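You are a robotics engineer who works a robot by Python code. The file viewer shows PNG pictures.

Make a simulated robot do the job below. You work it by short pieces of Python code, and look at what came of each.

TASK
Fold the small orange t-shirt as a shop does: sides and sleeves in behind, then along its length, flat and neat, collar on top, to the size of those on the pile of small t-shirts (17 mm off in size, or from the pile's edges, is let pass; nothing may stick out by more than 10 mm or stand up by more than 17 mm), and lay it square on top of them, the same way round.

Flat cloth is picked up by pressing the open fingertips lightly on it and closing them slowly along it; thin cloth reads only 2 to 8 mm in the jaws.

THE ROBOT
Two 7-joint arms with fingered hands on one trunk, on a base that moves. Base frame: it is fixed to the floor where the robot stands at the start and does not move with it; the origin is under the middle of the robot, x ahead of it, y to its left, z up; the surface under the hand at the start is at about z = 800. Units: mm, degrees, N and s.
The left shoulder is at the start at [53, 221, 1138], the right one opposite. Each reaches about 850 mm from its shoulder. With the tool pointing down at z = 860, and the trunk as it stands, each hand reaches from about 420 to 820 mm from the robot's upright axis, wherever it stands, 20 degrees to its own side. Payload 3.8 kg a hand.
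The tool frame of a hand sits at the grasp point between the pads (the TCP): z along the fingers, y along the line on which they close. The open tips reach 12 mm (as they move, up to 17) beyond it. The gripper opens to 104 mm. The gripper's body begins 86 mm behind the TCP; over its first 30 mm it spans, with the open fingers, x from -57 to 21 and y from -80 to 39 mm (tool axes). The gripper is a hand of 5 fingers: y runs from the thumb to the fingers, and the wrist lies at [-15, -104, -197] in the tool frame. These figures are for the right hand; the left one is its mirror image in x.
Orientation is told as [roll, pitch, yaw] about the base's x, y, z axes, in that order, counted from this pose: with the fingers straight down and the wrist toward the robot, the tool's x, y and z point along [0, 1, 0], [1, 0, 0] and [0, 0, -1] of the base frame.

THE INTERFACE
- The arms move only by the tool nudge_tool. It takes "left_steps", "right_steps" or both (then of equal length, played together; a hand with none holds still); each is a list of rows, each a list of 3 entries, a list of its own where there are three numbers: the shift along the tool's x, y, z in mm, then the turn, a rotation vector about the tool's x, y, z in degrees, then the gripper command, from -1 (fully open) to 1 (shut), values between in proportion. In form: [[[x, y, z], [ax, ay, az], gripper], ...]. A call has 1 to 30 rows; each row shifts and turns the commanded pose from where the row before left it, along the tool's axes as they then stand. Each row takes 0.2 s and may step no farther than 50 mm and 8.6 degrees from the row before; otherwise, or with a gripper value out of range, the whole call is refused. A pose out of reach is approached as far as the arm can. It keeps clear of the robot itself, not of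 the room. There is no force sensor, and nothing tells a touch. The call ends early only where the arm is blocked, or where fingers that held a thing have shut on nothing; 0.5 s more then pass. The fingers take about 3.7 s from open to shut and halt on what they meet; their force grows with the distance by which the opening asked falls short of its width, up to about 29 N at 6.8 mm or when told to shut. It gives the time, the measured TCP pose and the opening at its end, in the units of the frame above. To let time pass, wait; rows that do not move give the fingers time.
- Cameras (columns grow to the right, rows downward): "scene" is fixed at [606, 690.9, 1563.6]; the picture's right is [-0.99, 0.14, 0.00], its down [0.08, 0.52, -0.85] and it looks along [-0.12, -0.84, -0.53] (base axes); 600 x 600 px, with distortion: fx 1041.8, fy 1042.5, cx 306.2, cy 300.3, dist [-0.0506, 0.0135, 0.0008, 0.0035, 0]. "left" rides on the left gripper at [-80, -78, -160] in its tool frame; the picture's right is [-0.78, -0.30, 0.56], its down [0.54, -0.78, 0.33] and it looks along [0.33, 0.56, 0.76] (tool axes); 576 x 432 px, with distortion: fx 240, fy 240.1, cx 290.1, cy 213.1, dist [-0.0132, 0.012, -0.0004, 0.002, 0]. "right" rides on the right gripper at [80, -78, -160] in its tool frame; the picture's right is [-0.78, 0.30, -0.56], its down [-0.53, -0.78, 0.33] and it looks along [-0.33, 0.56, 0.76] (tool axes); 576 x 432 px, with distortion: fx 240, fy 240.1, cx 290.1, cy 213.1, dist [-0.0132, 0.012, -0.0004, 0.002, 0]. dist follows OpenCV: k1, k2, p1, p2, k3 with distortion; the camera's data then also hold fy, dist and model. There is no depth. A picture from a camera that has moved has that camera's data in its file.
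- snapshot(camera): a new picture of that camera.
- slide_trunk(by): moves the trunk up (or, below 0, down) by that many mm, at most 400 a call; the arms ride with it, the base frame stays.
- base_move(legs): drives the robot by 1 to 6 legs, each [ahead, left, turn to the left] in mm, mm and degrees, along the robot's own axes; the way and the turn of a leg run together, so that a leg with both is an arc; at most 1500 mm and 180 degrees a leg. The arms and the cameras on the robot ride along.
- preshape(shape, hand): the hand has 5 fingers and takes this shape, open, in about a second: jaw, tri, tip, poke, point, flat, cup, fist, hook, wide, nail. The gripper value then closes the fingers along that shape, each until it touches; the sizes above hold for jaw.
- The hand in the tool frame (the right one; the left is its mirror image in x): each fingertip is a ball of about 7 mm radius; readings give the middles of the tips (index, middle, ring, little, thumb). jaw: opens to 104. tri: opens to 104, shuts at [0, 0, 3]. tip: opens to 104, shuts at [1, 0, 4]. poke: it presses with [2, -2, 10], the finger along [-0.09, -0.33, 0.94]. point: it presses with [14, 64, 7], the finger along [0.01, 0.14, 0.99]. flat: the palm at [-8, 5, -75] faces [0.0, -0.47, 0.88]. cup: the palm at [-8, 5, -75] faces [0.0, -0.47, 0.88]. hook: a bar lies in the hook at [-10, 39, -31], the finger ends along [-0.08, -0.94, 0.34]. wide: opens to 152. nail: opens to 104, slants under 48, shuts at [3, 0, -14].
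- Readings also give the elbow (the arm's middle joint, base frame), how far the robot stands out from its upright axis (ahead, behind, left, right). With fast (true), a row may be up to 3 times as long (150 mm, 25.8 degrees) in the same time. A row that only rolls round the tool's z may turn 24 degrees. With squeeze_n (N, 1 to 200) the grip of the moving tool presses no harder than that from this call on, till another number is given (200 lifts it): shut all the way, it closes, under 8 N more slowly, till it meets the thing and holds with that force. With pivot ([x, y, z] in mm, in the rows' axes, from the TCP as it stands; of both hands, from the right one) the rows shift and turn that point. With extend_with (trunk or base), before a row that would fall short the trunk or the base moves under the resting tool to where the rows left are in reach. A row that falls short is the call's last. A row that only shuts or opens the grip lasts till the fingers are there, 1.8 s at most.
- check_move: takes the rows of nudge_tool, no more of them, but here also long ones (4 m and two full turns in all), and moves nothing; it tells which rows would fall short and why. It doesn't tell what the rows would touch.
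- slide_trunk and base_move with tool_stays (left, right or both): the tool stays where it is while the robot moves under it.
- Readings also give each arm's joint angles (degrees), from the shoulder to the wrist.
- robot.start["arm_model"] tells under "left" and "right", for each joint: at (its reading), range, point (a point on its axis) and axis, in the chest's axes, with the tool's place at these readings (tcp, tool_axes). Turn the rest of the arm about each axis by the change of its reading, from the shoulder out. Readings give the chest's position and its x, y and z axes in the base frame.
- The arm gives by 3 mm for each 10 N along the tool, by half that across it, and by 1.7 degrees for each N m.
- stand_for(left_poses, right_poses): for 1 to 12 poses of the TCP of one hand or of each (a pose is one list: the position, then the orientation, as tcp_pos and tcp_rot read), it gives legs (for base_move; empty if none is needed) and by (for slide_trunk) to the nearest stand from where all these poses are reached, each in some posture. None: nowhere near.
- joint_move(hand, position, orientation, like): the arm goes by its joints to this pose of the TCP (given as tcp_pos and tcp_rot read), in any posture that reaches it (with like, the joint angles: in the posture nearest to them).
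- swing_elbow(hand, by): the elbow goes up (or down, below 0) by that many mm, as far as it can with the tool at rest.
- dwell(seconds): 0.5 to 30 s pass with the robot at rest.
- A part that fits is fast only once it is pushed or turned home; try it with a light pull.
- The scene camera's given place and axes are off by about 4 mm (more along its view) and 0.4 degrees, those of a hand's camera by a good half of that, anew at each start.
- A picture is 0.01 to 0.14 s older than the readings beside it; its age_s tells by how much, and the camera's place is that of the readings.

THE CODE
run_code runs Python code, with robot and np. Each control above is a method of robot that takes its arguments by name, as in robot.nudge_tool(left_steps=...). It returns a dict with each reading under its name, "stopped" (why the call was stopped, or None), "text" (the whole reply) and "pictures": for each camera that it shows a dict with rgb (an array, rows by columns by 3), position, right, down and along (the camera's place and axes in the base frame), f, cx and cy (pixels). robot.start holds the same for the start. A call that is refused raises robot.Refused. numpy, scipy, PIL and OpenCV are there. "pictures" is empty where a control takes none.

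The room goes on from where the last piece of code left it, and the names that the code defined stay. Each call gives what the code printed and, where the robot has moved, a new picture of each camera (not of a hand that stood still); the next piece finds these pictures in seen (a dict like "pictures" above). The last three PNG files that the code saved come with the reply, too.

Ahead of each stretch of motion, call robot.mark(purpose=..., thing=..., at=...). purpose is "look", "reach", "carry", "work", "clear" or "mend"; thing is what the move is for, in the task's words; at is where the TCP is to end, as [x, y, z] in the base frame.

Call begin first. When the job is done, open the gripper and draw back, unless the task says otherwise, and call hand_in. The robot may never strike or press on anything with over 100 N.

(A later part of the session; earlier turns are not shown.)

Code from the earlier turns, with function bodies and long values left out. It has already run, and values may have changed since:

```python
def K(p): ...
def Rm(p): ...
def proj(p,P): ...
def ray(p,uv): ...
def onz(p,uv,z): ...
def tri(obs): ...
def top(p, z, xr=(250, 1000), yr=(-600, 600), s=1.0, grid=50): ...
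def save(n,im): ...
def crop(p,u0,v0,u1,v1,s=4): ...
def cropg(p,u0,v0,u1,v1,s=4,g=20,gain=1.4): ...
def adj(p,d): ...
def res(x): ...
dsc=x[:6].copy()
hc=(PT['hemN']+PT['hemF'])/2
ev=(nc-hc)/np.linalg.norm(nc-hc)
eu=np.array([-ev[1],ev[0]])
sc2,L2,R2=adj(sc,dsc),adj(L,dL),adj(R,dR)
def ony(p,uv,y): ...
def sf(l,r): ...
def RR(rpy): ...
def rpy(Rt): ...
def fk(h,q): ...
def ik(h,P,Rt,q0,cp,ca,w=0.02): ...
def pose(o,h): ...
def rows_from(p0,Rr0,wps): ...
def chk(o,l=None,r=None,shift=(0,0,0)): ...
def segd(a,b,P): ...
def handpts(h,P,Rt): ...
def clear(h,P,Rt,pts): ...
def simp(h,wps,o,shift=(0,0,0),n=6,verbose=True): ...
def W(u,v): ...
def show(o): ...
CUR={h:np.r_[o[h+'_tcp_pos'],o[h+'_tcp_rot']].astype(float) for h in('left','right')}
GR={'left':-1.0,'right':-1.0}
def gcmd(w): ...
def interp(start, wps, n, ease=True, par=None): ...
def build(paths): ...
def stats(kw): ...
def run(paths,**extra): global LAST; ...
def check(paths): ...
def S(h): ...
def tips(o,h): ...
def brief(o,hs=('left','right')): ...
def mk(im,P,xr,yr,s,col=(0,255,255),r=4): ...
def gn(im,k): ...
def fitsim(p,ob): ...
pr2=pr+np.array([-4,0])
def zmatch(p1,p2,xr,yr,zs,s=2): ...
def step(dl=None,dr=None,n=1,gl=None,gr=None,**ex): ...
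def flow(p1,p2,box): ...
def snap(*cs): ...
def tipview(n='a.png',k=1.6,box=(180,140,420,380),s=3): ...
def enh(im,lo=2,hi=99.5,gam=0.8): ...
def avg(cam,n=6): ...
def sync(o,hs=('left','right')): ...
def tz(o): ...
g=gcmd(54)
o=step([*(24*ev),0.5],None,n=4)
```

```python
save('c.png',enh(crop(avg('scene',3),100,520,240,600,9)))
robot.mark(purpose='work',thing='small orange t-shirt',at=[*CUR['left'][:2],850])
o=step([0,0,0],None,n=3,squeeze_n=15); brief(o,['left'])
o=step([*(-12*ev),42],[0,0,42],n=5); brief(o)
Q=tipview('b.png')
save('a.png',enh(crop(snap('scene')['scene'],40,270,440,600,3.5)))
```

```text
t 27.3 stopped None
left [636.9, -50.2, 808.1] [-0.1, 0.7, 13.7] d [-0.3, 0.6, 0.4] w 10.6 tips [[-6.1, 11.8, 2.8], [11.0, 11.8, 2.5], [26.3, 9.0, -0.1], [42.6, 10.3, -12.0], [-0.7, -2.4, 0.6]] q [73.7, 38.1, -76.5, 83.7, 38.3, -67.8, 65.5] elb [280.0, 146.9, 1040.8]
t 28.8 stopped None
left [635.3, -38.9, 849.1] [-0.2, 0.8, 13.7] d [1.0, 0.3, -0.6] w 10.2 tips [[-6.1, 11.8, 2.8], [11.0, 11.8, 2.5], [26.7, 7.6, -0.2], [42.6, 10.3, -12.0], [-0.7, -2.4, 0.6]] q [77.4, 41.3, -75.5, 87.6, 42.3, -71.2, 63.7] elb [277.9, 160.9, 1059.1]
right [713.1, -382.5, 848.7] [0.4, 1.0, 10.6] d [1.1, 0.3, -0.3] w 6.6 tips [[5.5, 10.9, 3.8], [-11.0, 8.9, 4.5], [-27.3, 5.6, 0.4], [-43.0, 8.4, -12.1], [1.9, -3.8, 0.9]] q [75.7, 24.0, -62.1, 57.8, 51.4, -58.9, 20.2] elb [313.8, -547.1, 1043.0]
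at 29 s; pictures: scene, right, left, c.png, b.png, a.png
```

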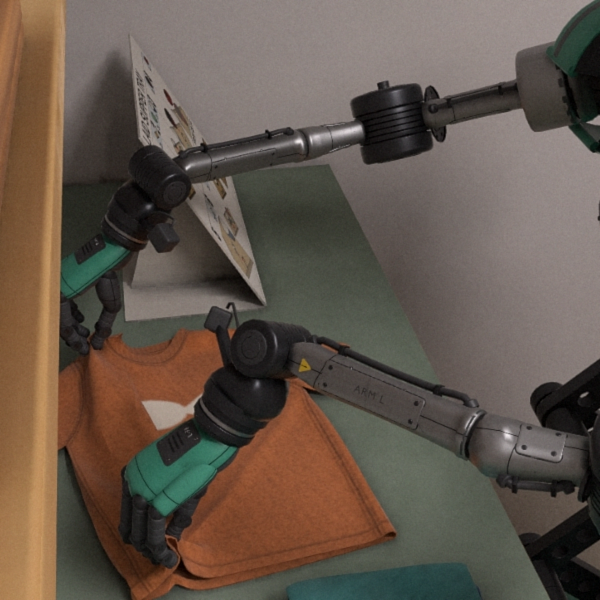

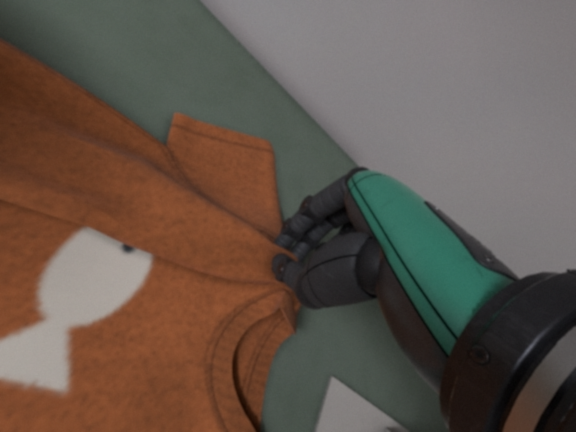

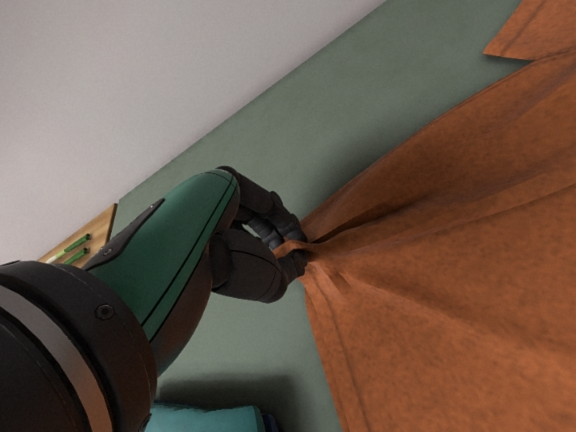

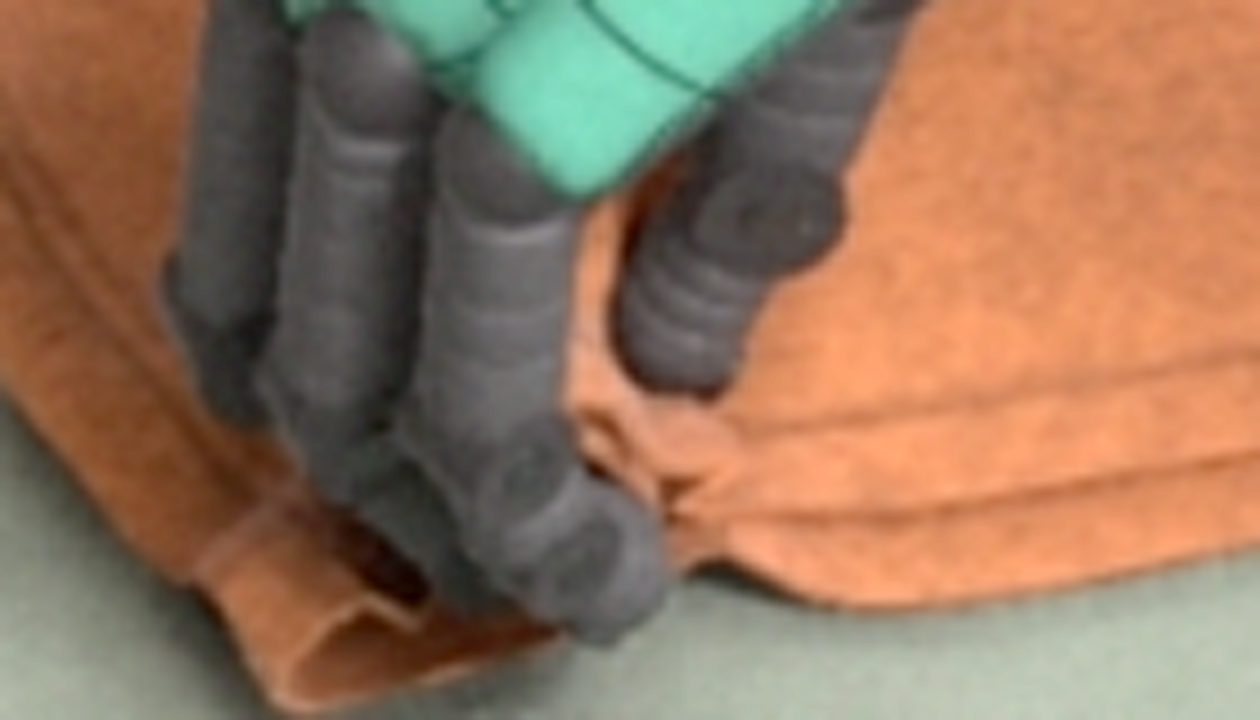

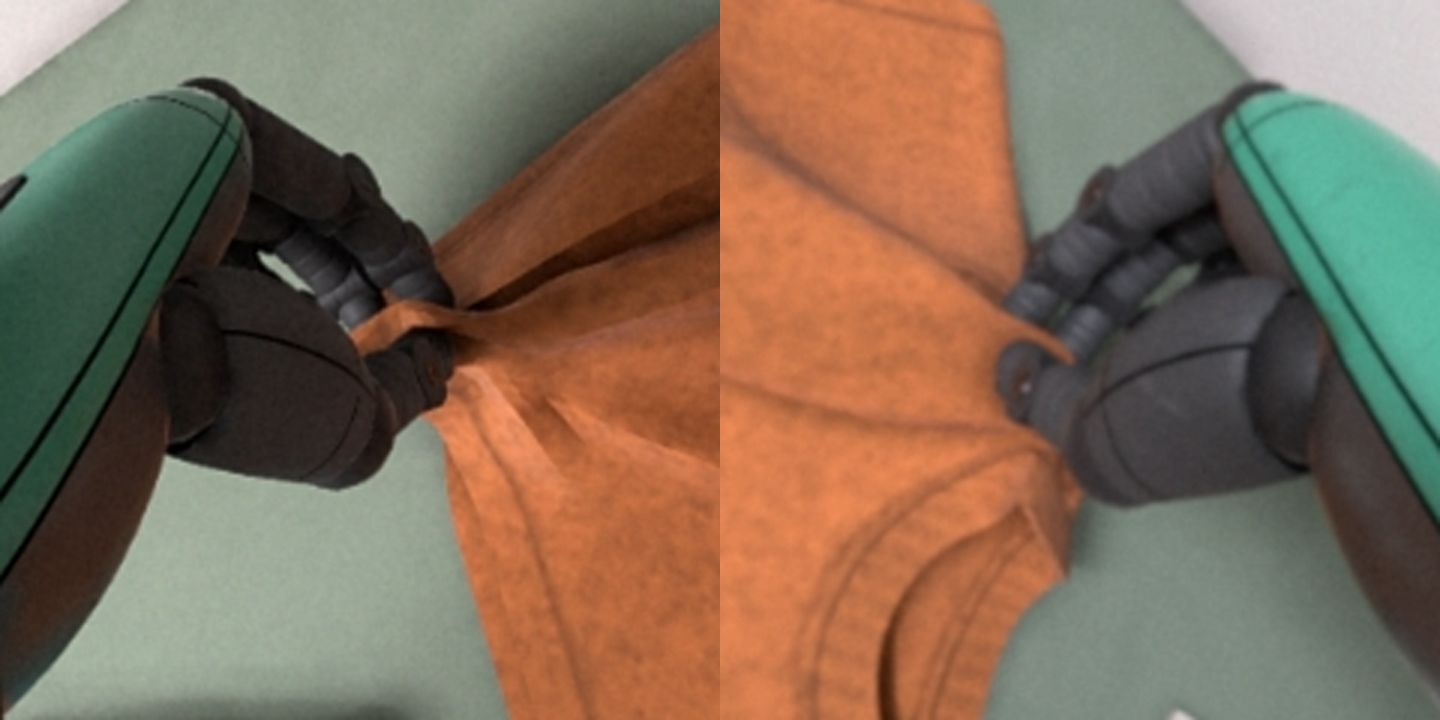

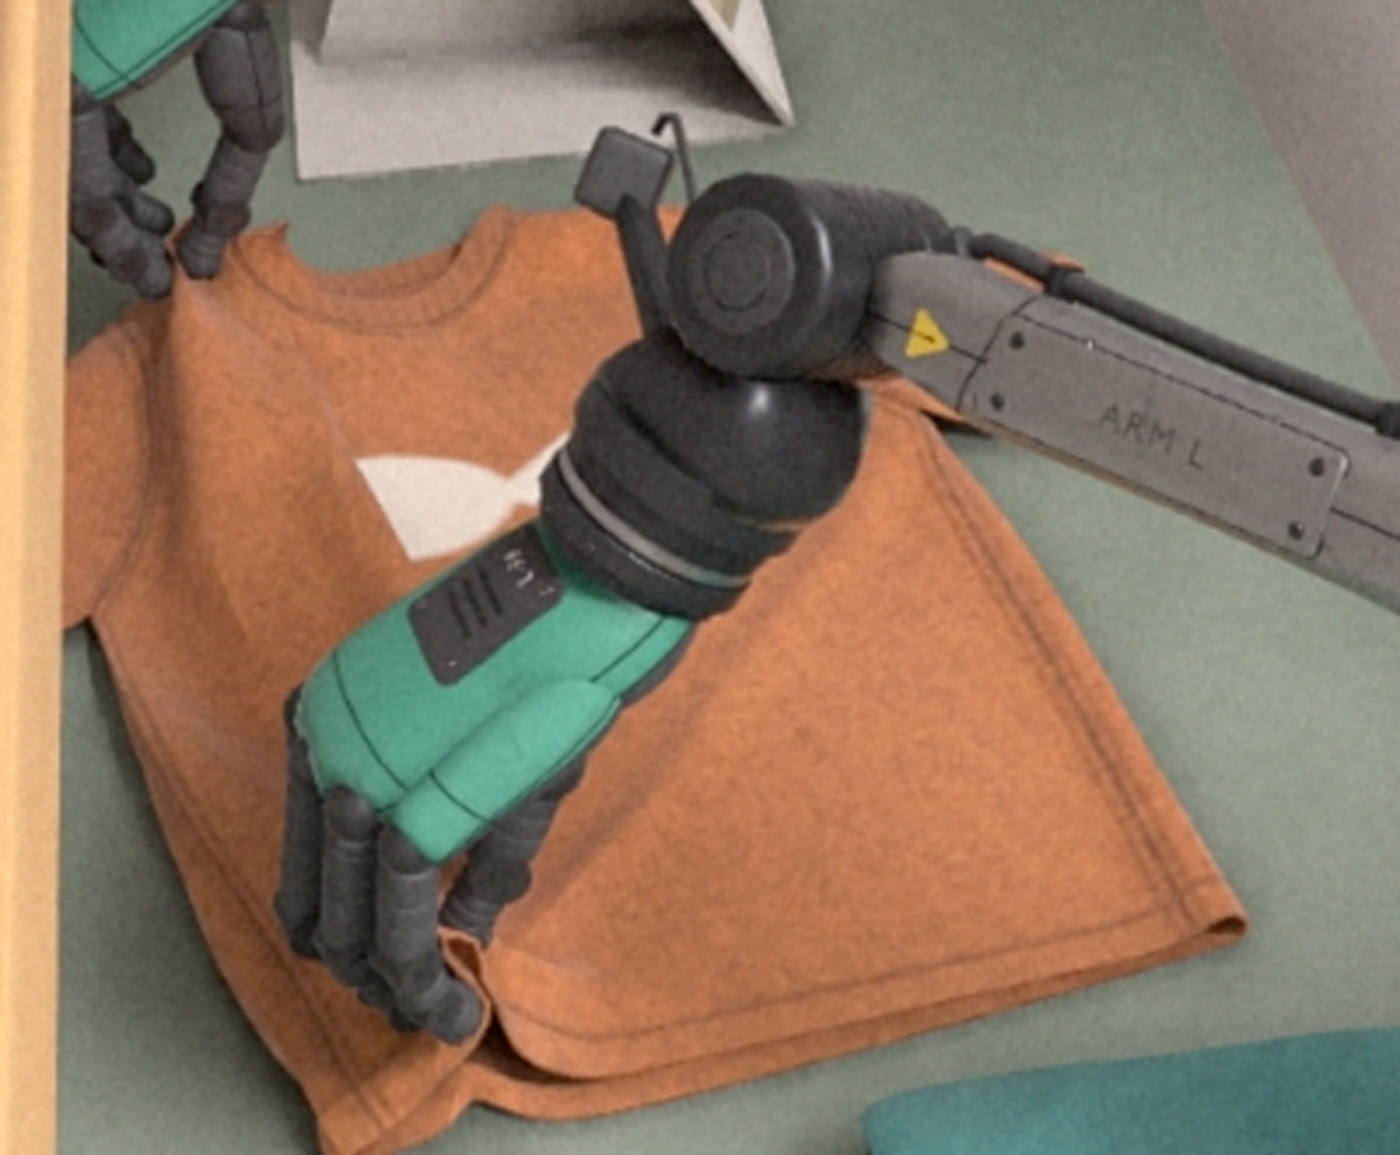

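```python
def UV(P): P=np.atleast_2d(P)[:,:2]-hc; return np.round(np.c_[P@eu,P@ev],1)
print(UV(onz(sc2,[(200,589.4),(154,598.6),(395.7,535.7)],801)),UV(onz(sc2,[(174.3,582.9)],810)))
robot.mark(purpose='mend',thing='small orange t-shirt',at=[*W(92,85),828])
P={'left':interp(S('left'),[[*W(91,62),846,0,0.7,13.7,1],[*W(92,88),828,0,0.7,13.7,1]],4)}
o=run(P)
g=gcmd(54)
P={'left':interp(S('left'),[[*W(92,88),829,0,0.7,13.7,g]],4,ease=False)}
P['left'][:,6]=g
o=run(P,squeeze_n=5); brief(o)
P={'left':interp(S('left'),[[*W(92,70),850,0,0.7,13.7,g],[*W(92,25),845,0,0.7,13.7,g]],5)}
o=run(P); brief(o)
Q=tipview('b.png')
save('a.png',enh(crop(snap('scene')['scene'],40,270,440,600,3.5)))
```

```text
[[  70.5    8.6]
 [ 114.7   13.9]
 [-135.2    2.6]] [[92.9 17.4]]
t 32.6 stopped None
left [648.1, -87.0, 828.0] [-0.1, 0.8, 13.7] d [0.7, 0.2, -1.0] w 53.4 tips [[-5.7, 34.2, 3.9], [10.8, 33.5, 4.2], [27.4, 34.7, -0.2], [42.9, 35.4, -12.4], [0.2, -35.0, 2.8]] q [76.5, 32.3, -76.3, 80.5, 38.9, -71.3, 66.0] elb [299.2, 121.1, 1045.9]
right [712.9, -382.5, 848.2] [0.4, 1.0, 10.7] d [0.9, 0.3, -0.8] w 6.3 tips [[5.5, 10.9, 3.8], [-11.1, 8.6, 4.7], [-28.1, 4.7, 0.0], [-42.9, 7.9, -11.4], [1.6, -4.4, 1.3]] q [75.7, 24.0, -62.1, 57.7, 51.5, -58.8, 20.2] elb [313.8, -547.1, 1043.0]
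t 34.0 stopped None
left [632.8, -25.6, 843.9] [-0.2, 0.8, 13.7] d [0.3, 0.4, -1.1] w 53.6 tips [[-5.7, 34.2, 3.9], [10.8, 33.5, 4.2], [27.4, 34.7, -0.2], [42.9, 35.4, -12.4], [0.2, -35.0, 2.8]] q [76.2, 43.0, -75.0, 88.0, 42.3, -69.9, 62.8] elb [270.9, 168.0, 1057.9]
right [712.9, -382.5, 848.2] [0.4, 1.1, 10.7] d [0.9, 0.3, -0.8] w 6.3 tips [[5.5, 10.9, 3.8], [-11.1, 8.6, 4.7], [-28.1, 4.7, 0.0], [-42.9, 7.9, -11.4], [1.6, -4.4, 1.3]] q [75.6, 23.9, -62.2, 57.5, 51.5, -58.7, 20.1] elb [314.0, -547.1, 1044.0]
at 34 s; pictures: scene, left, b.png, a.png
```

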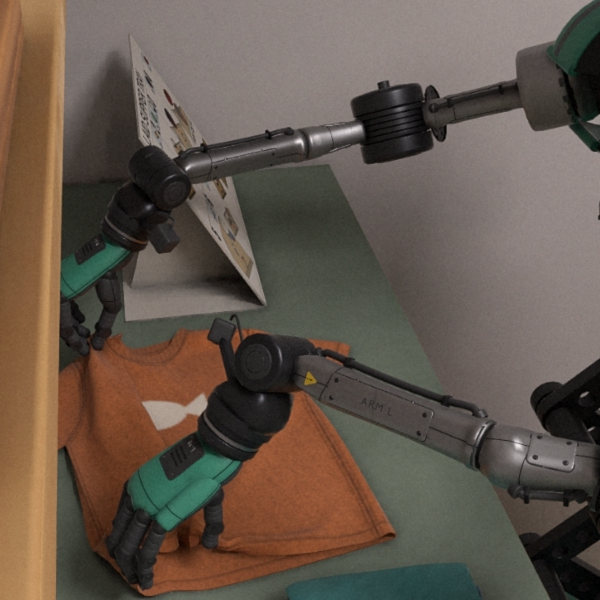

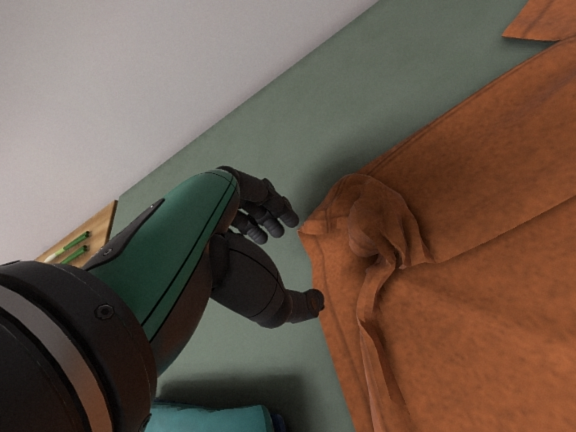

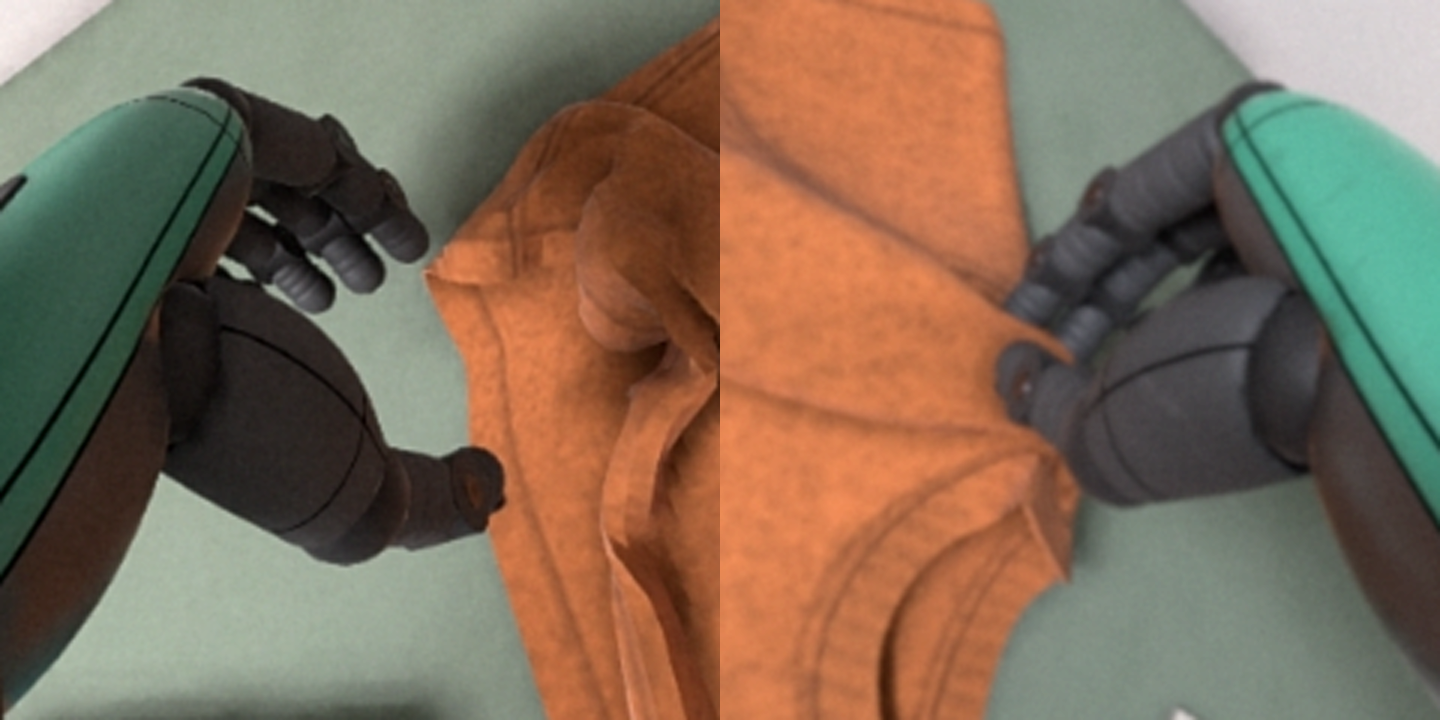

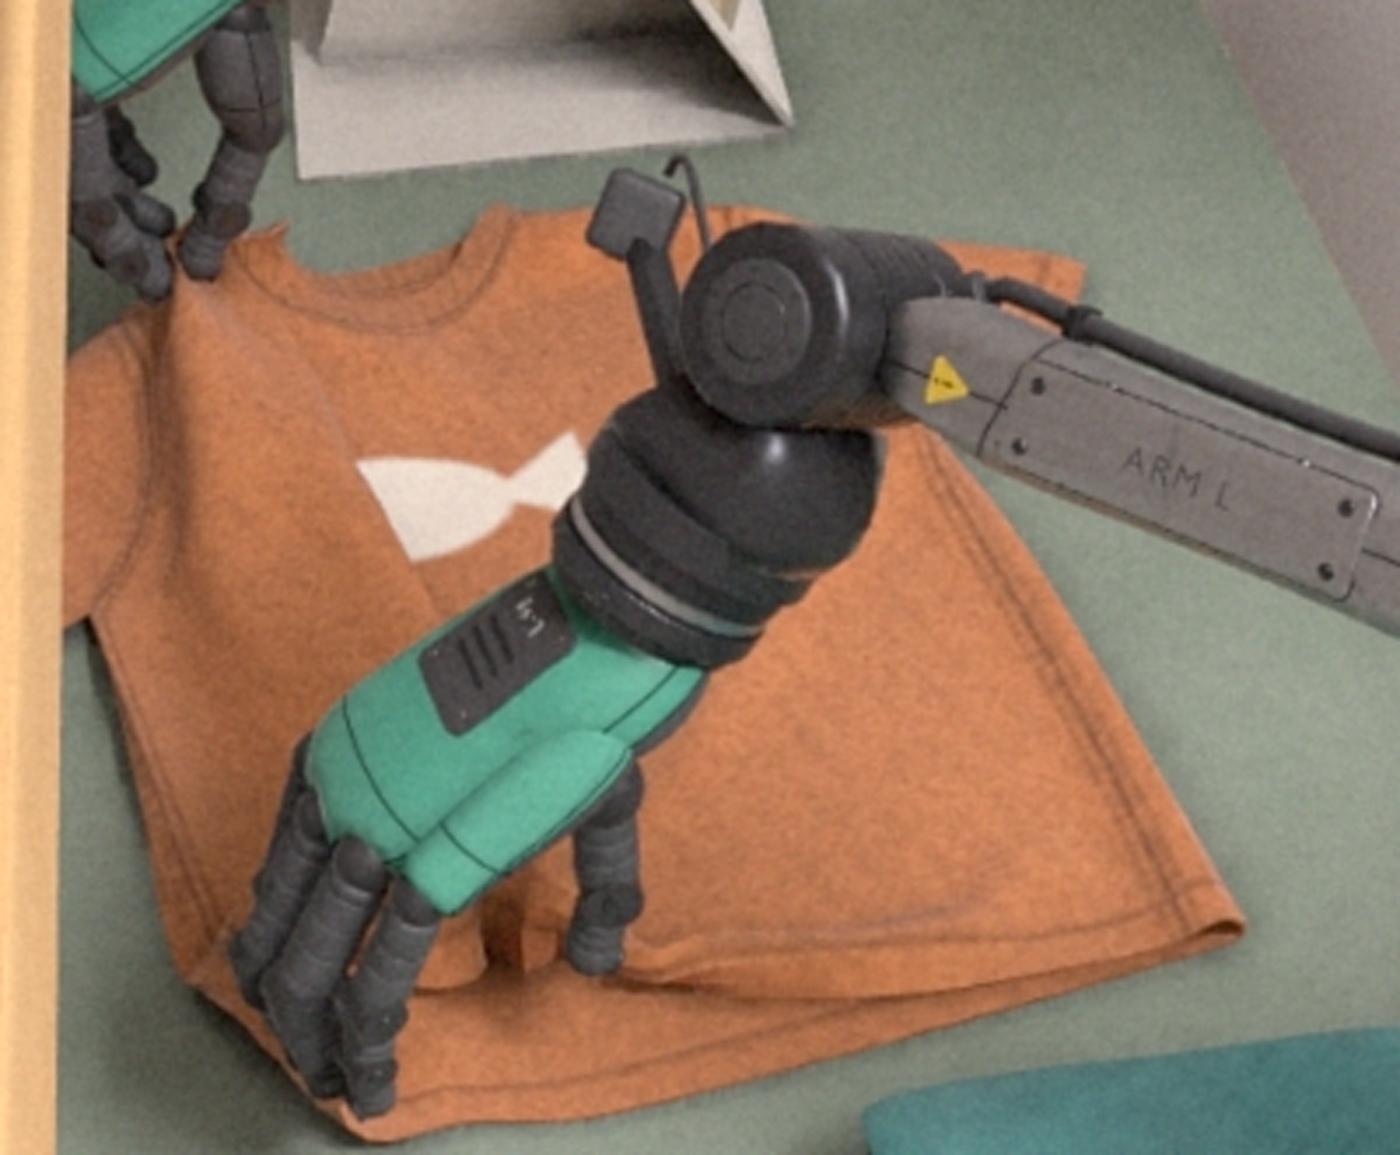

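```python
sA=avg('scene',3); sA2=adj(sA,dsc)
xr,yr=(370,720),(-160,40)
a=mk(enh(top(sA2,802,xr,yr,3.5,20)),tips(o,'left')[:,:2],xr,yr,3.5)
b=mk(enh(top(Q['left'],801,xr,yr,3.5,20)),tips(o,'left')[:,:2],xr,yr,3.5)
save('a.png',np.hstack([a,b]))
save('b.png',enh(crop(sA,340,490,420,560,12)))
save('c.png',enh(crop(Q['left'],280,150,440,330,6)))
```

```text
at 34 s; pictures: a.png, b.png, c.png
```

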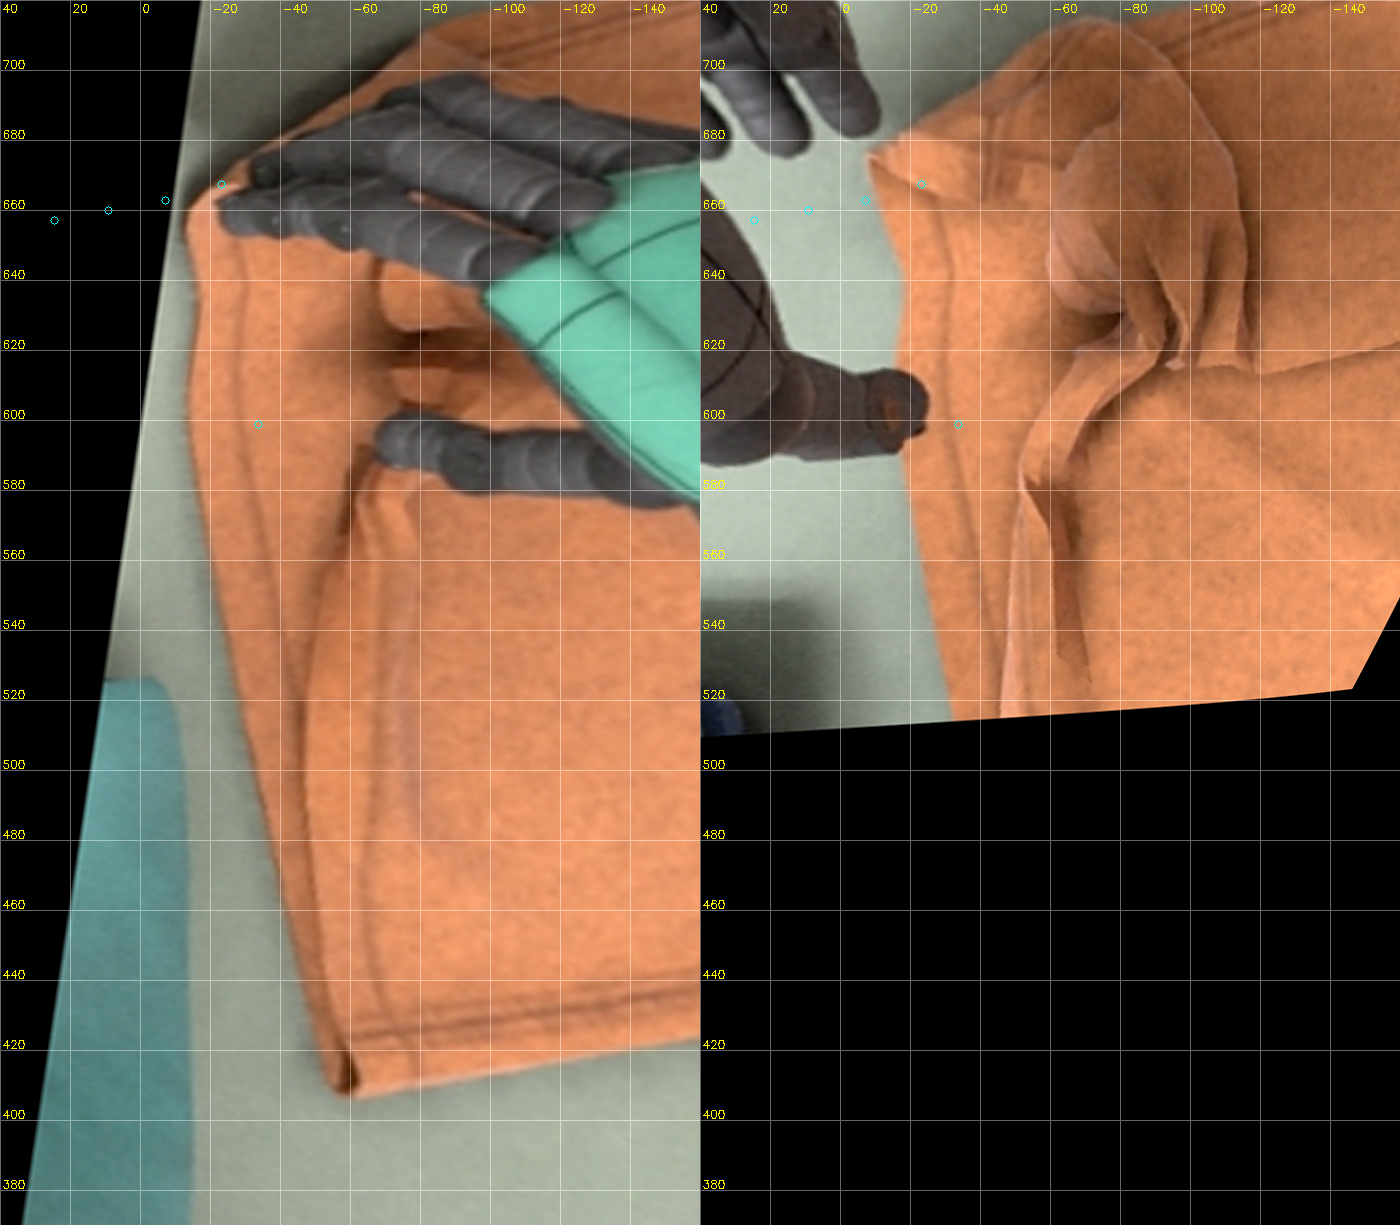

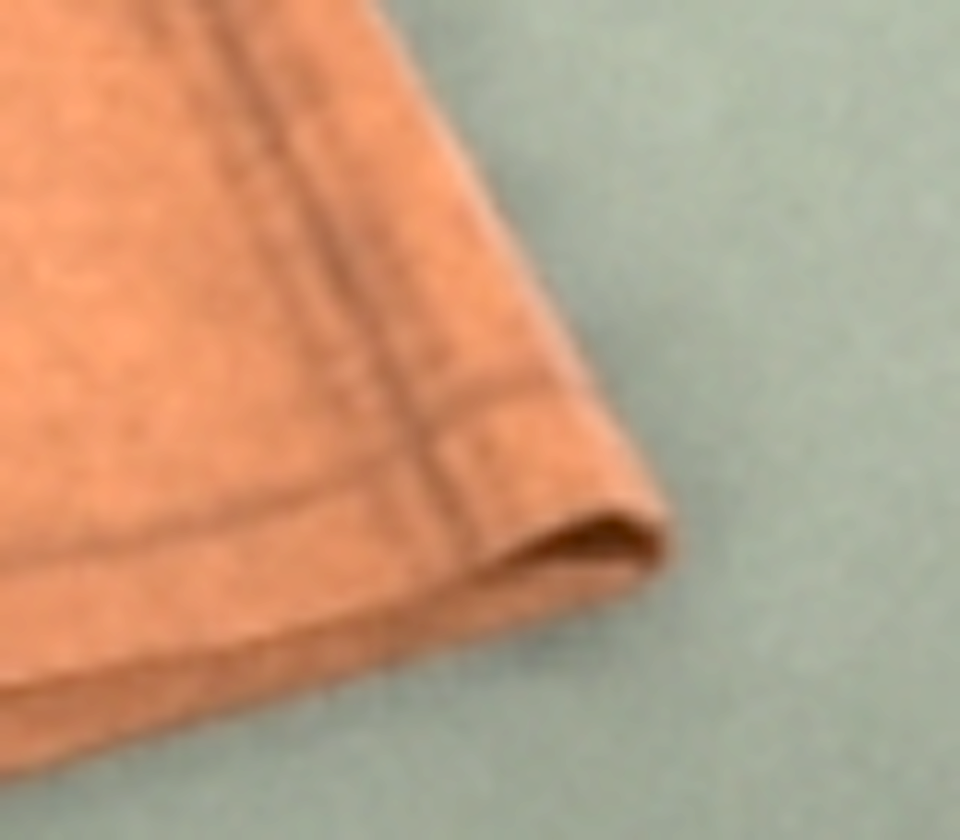

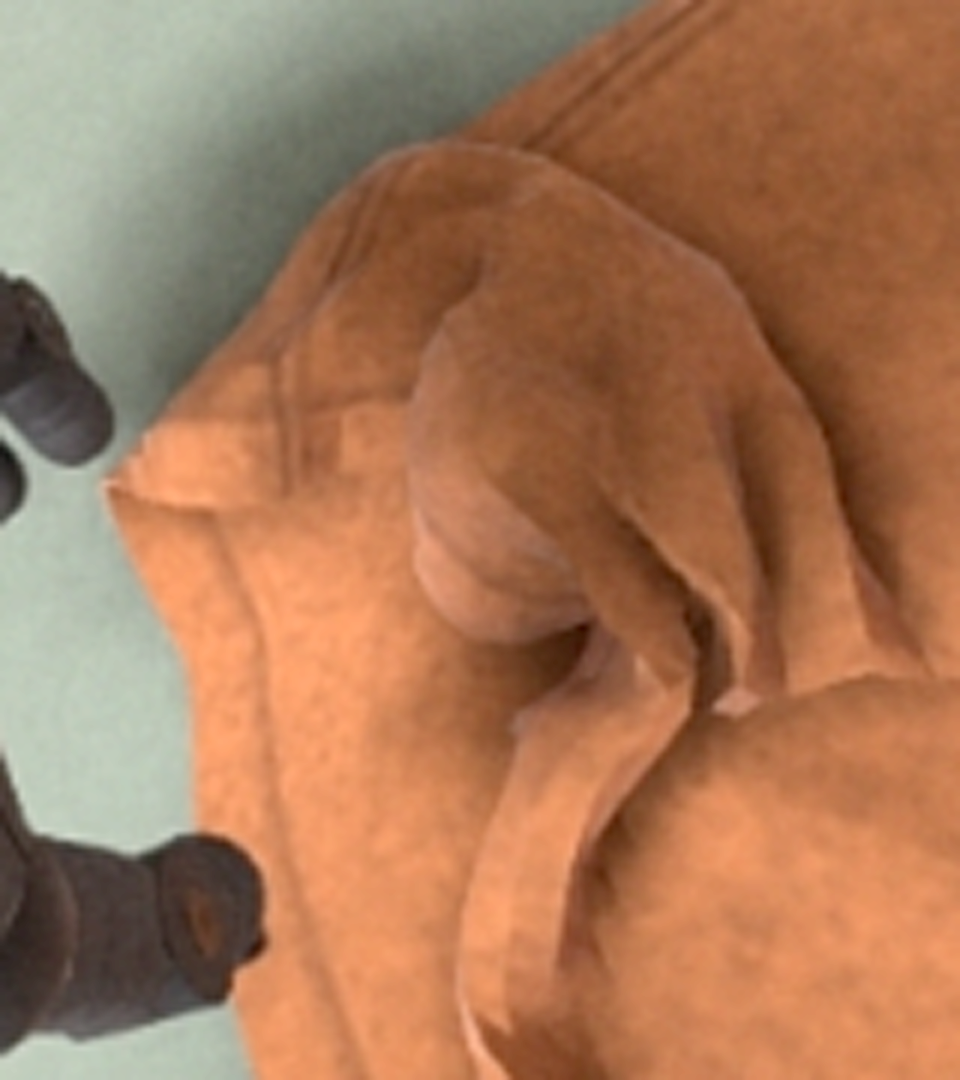

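```python
robot.mark(purpose='reach',thing='small orange t-shirt',at=[637,-36,807])
g=gcmd(28)
P={'left':interp(S('left'),[[636,-34,822,0,0.6,5,g],[636.5,-36,812,0,0.6,4,g],[636.5,-36,806.8,0,0.6,4,g]],7,par=[0,4,6,8])}
P['left'][:,6]=g
o=run(P); brief(o,['left']); tz(o)
Q=snap('left'); im1=gn(crop(Q['left'],200,140,440,380,3),1.4)
robot.mark(purpose='work',thing='small orange t-shirt',at=[637,-36,807])
GR['left']=1.0
o=step([0,0,0],None,n=6,squeeze_n=7); brief(o,['left']); tz(o)
Q=snap('left'); save('b.png',np.hstack([im1,gn(crop(Q['left'],200,140,440,380,3),1.4)]))
save('a.png',enh(crop(snap('scene')['scene'],80,480,280,600,7)))
```

```text
t 35.8 stopped None
left [637.0, -35.8, 809.3] [0.2, 0.3, 4.3] d [0.5, 0.2, 2.5] w 28.1 tips [[-5.2, 20.1, 4.1], [10.4, 20.6, 3.9], [28.4, 21.4, -0.4], [43.3, 24.0, -12.7], [0.2, -22.2, 2.8]] q [73.2, 42.0, -76.0, 84.7, 42.5, -60.9, 54.4] elb [269.1, 164.0, 1045.1]
left tip centres z [805.1 805.3 809.7 822.  806.6]
right tip centres z [844.6 843.7 848.3 859.6 847.4]
t 39.1 stopped None
left [637.4, -36.0, 808.4] [0.2, 0.3, 4.3] d [0.9, 0.0, 1.6] w 0.0 tips [[-4.6, 15.8, 3.8], [11.5, -1.6, 4.1], [28.1, 1.8, 0.5], [42.9, 4.1, -11.8], [-1.3, 3.6, 1.2]] q [73.2, 42.0, -76.0, 84.6, 42.5, -60.9, 54.4] elb [269.1, 164.0, 1045.1]
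left tip centres z [804.5 804.3 808.  820.3 807.2]
right tip centres z [845.1 844.2 848.8 860.1 847.9]
at 39 s; pictures: scene, left, b.png, a.png
```

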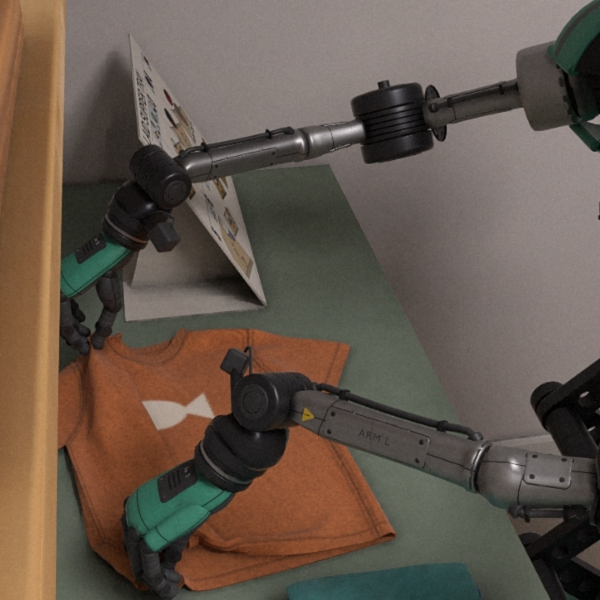

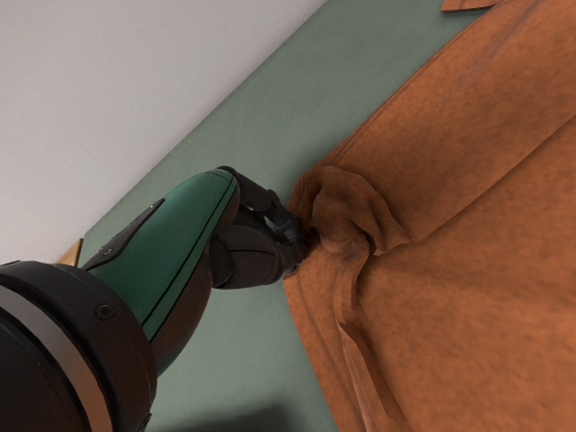

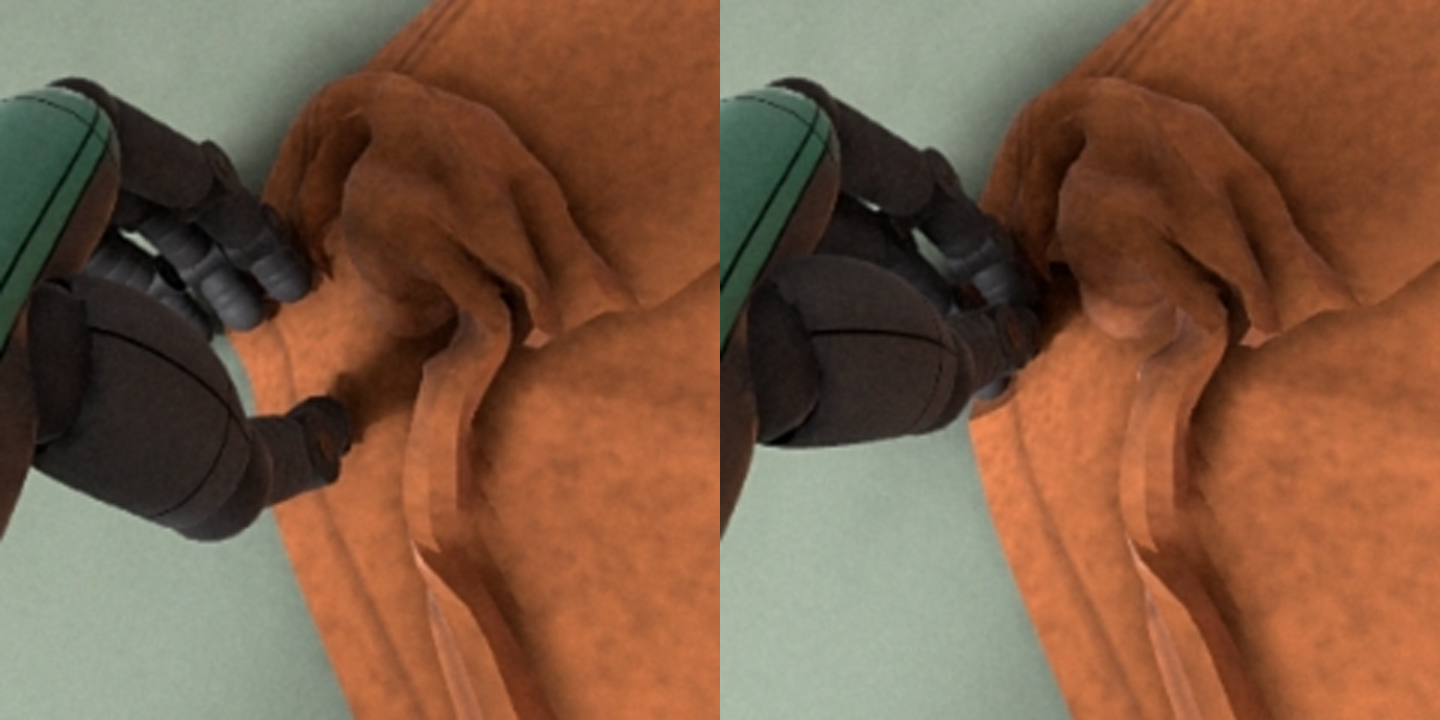

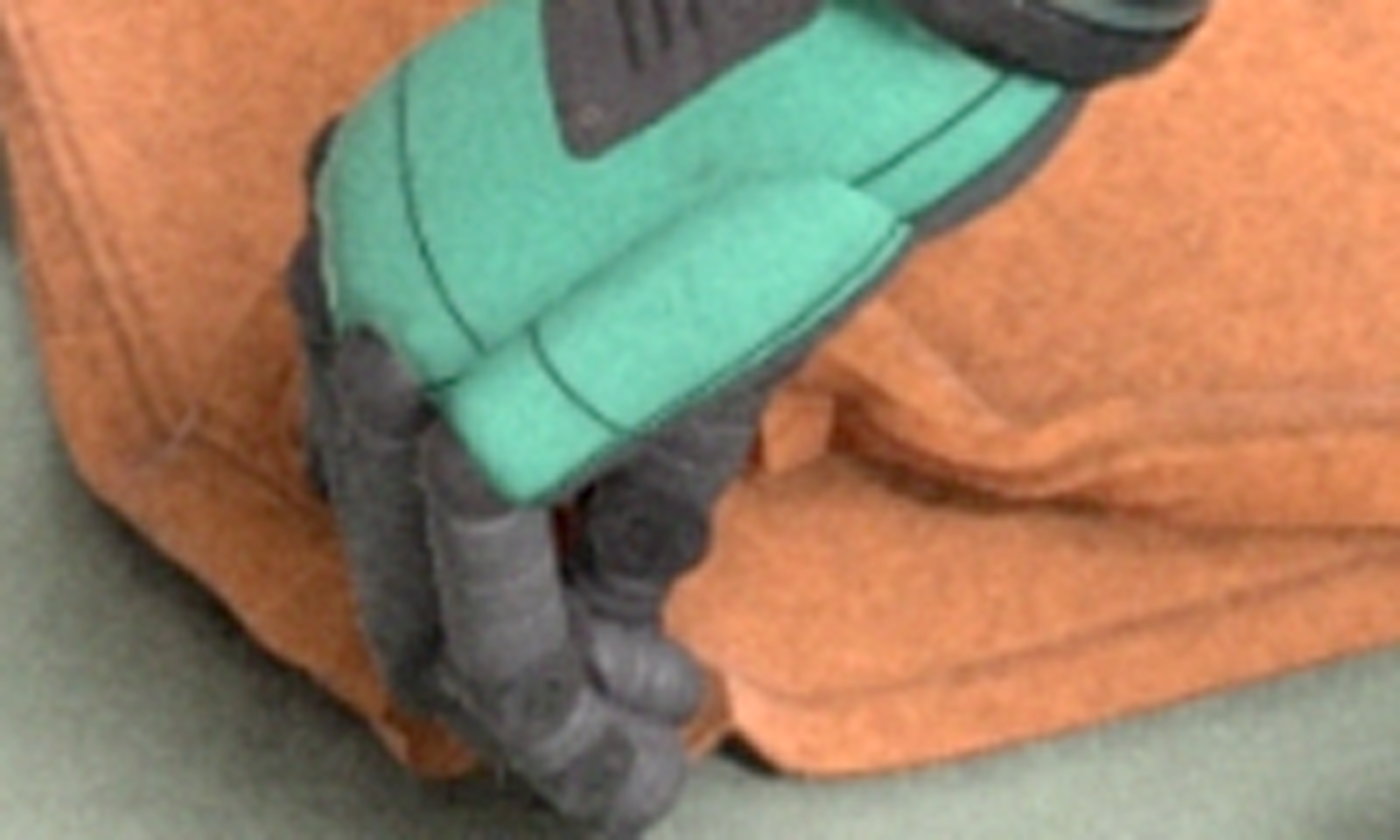

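```python
robot.mark(purpose='mend',thing='small orange t-shirt',at=[634,-36,820])
o=step([0,0,14,0,-1.6,0],None,n=2); brief(o,['left'])
Q=snap('left'); im1=gn(crop(Q['left'],200,140,440,380,3),1.4)
s1=snap('scene')['scene']
save('b.png',im1)
save('a.png',enh(crop(s1,80,480,280,600,7)))
```

```text
t 40.0 stopped None
left [636.0, -35.5, 819.9] [0.0, -0.9, 3.9] d [-0.5, 0.5, -0.9] w 0.0 tips [[-4.6, 15.8, 3.8], [10.6, -1.5, 3.3], [28.1, 1.8, 0.5], [42.9, 4.1, -11.8], [-1.3, 3.6, 1.2]] q [73.4, 43.4, -75.3, 87.1, 41.9, -61.2, 54.8] elb [265.9, 169.9, 1048.0]
at 40 s; pictures: scene, left, b.png, a.png
```

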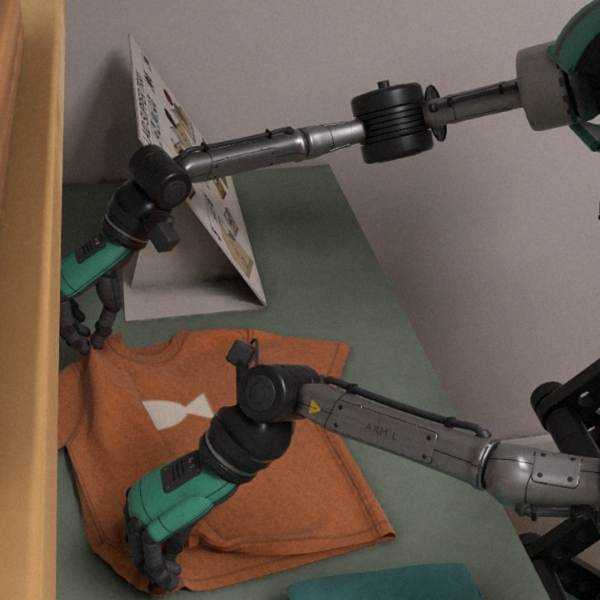

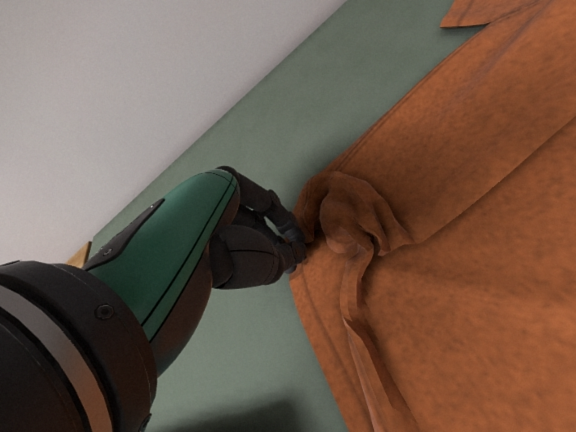

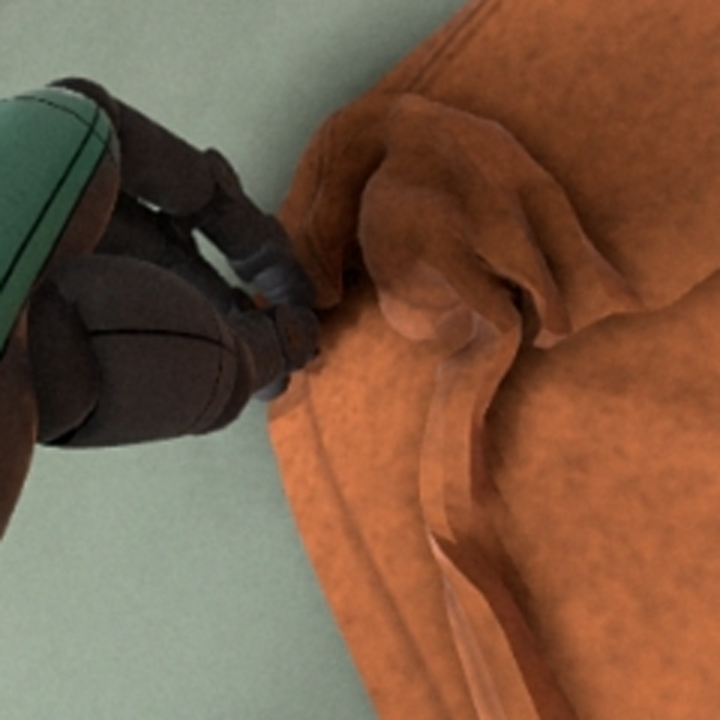

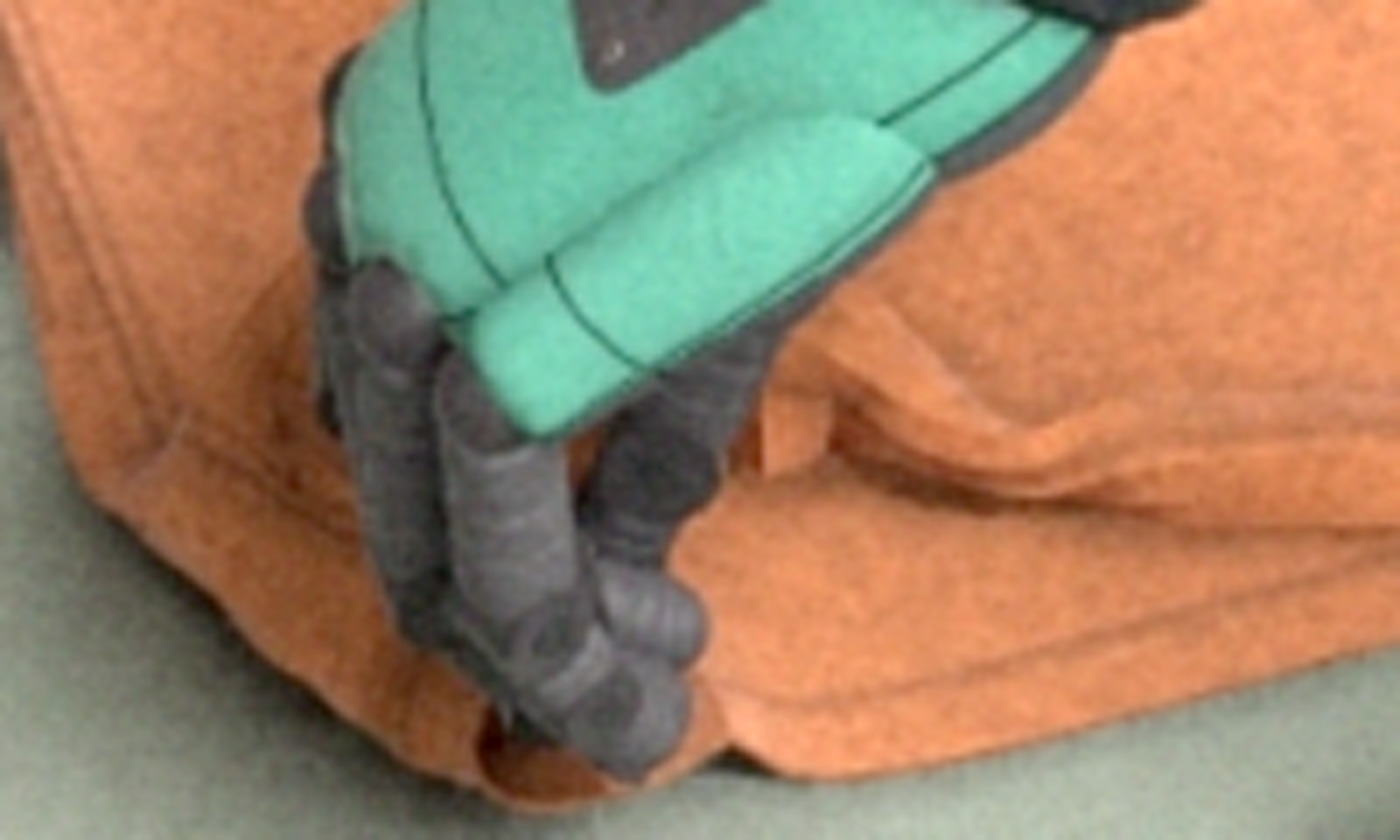

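```python
GR['left']=gcmd(34)
o=step([-2,0,4],None,n=4); brief(o,['left'])
Q=snap('left'); im1=gn(crop(Q['left'],200,140,440,380,4),1.4)
s1=avg('scene',2)
xr,yr=(560,720),(-130,30)
b=mk(enh(top(Q['left'],801,xr,yr,6,20)),tips(o,'left')[:,:2],xr,yr,6)
save('b.png',np.hstack([im1,b]))
save('a.png',enh(crop(s1,80,480,280,600,7)))
```

```text
t 41.1 stopped None
left [634.6, -35.7, 824.1] [-0.1, -0.9, 3.9] d [0.1, 0.3, -0.7] w 32.4 tips [[-6.0, 23.6, 3.7], [11.7, 23.5, 4.0], [27.1, 24.4, 0.4], [43.0, 27.4, -11.9], [-0.2, -25.4, 3.1]] q [73.6, 43.7, -75.1, 87.8, 42.1, -61.7, 54.9] elb [264.9, 171.1, 1048.9]
at 41 s; pictures: scene, left, b.png, a.png
```

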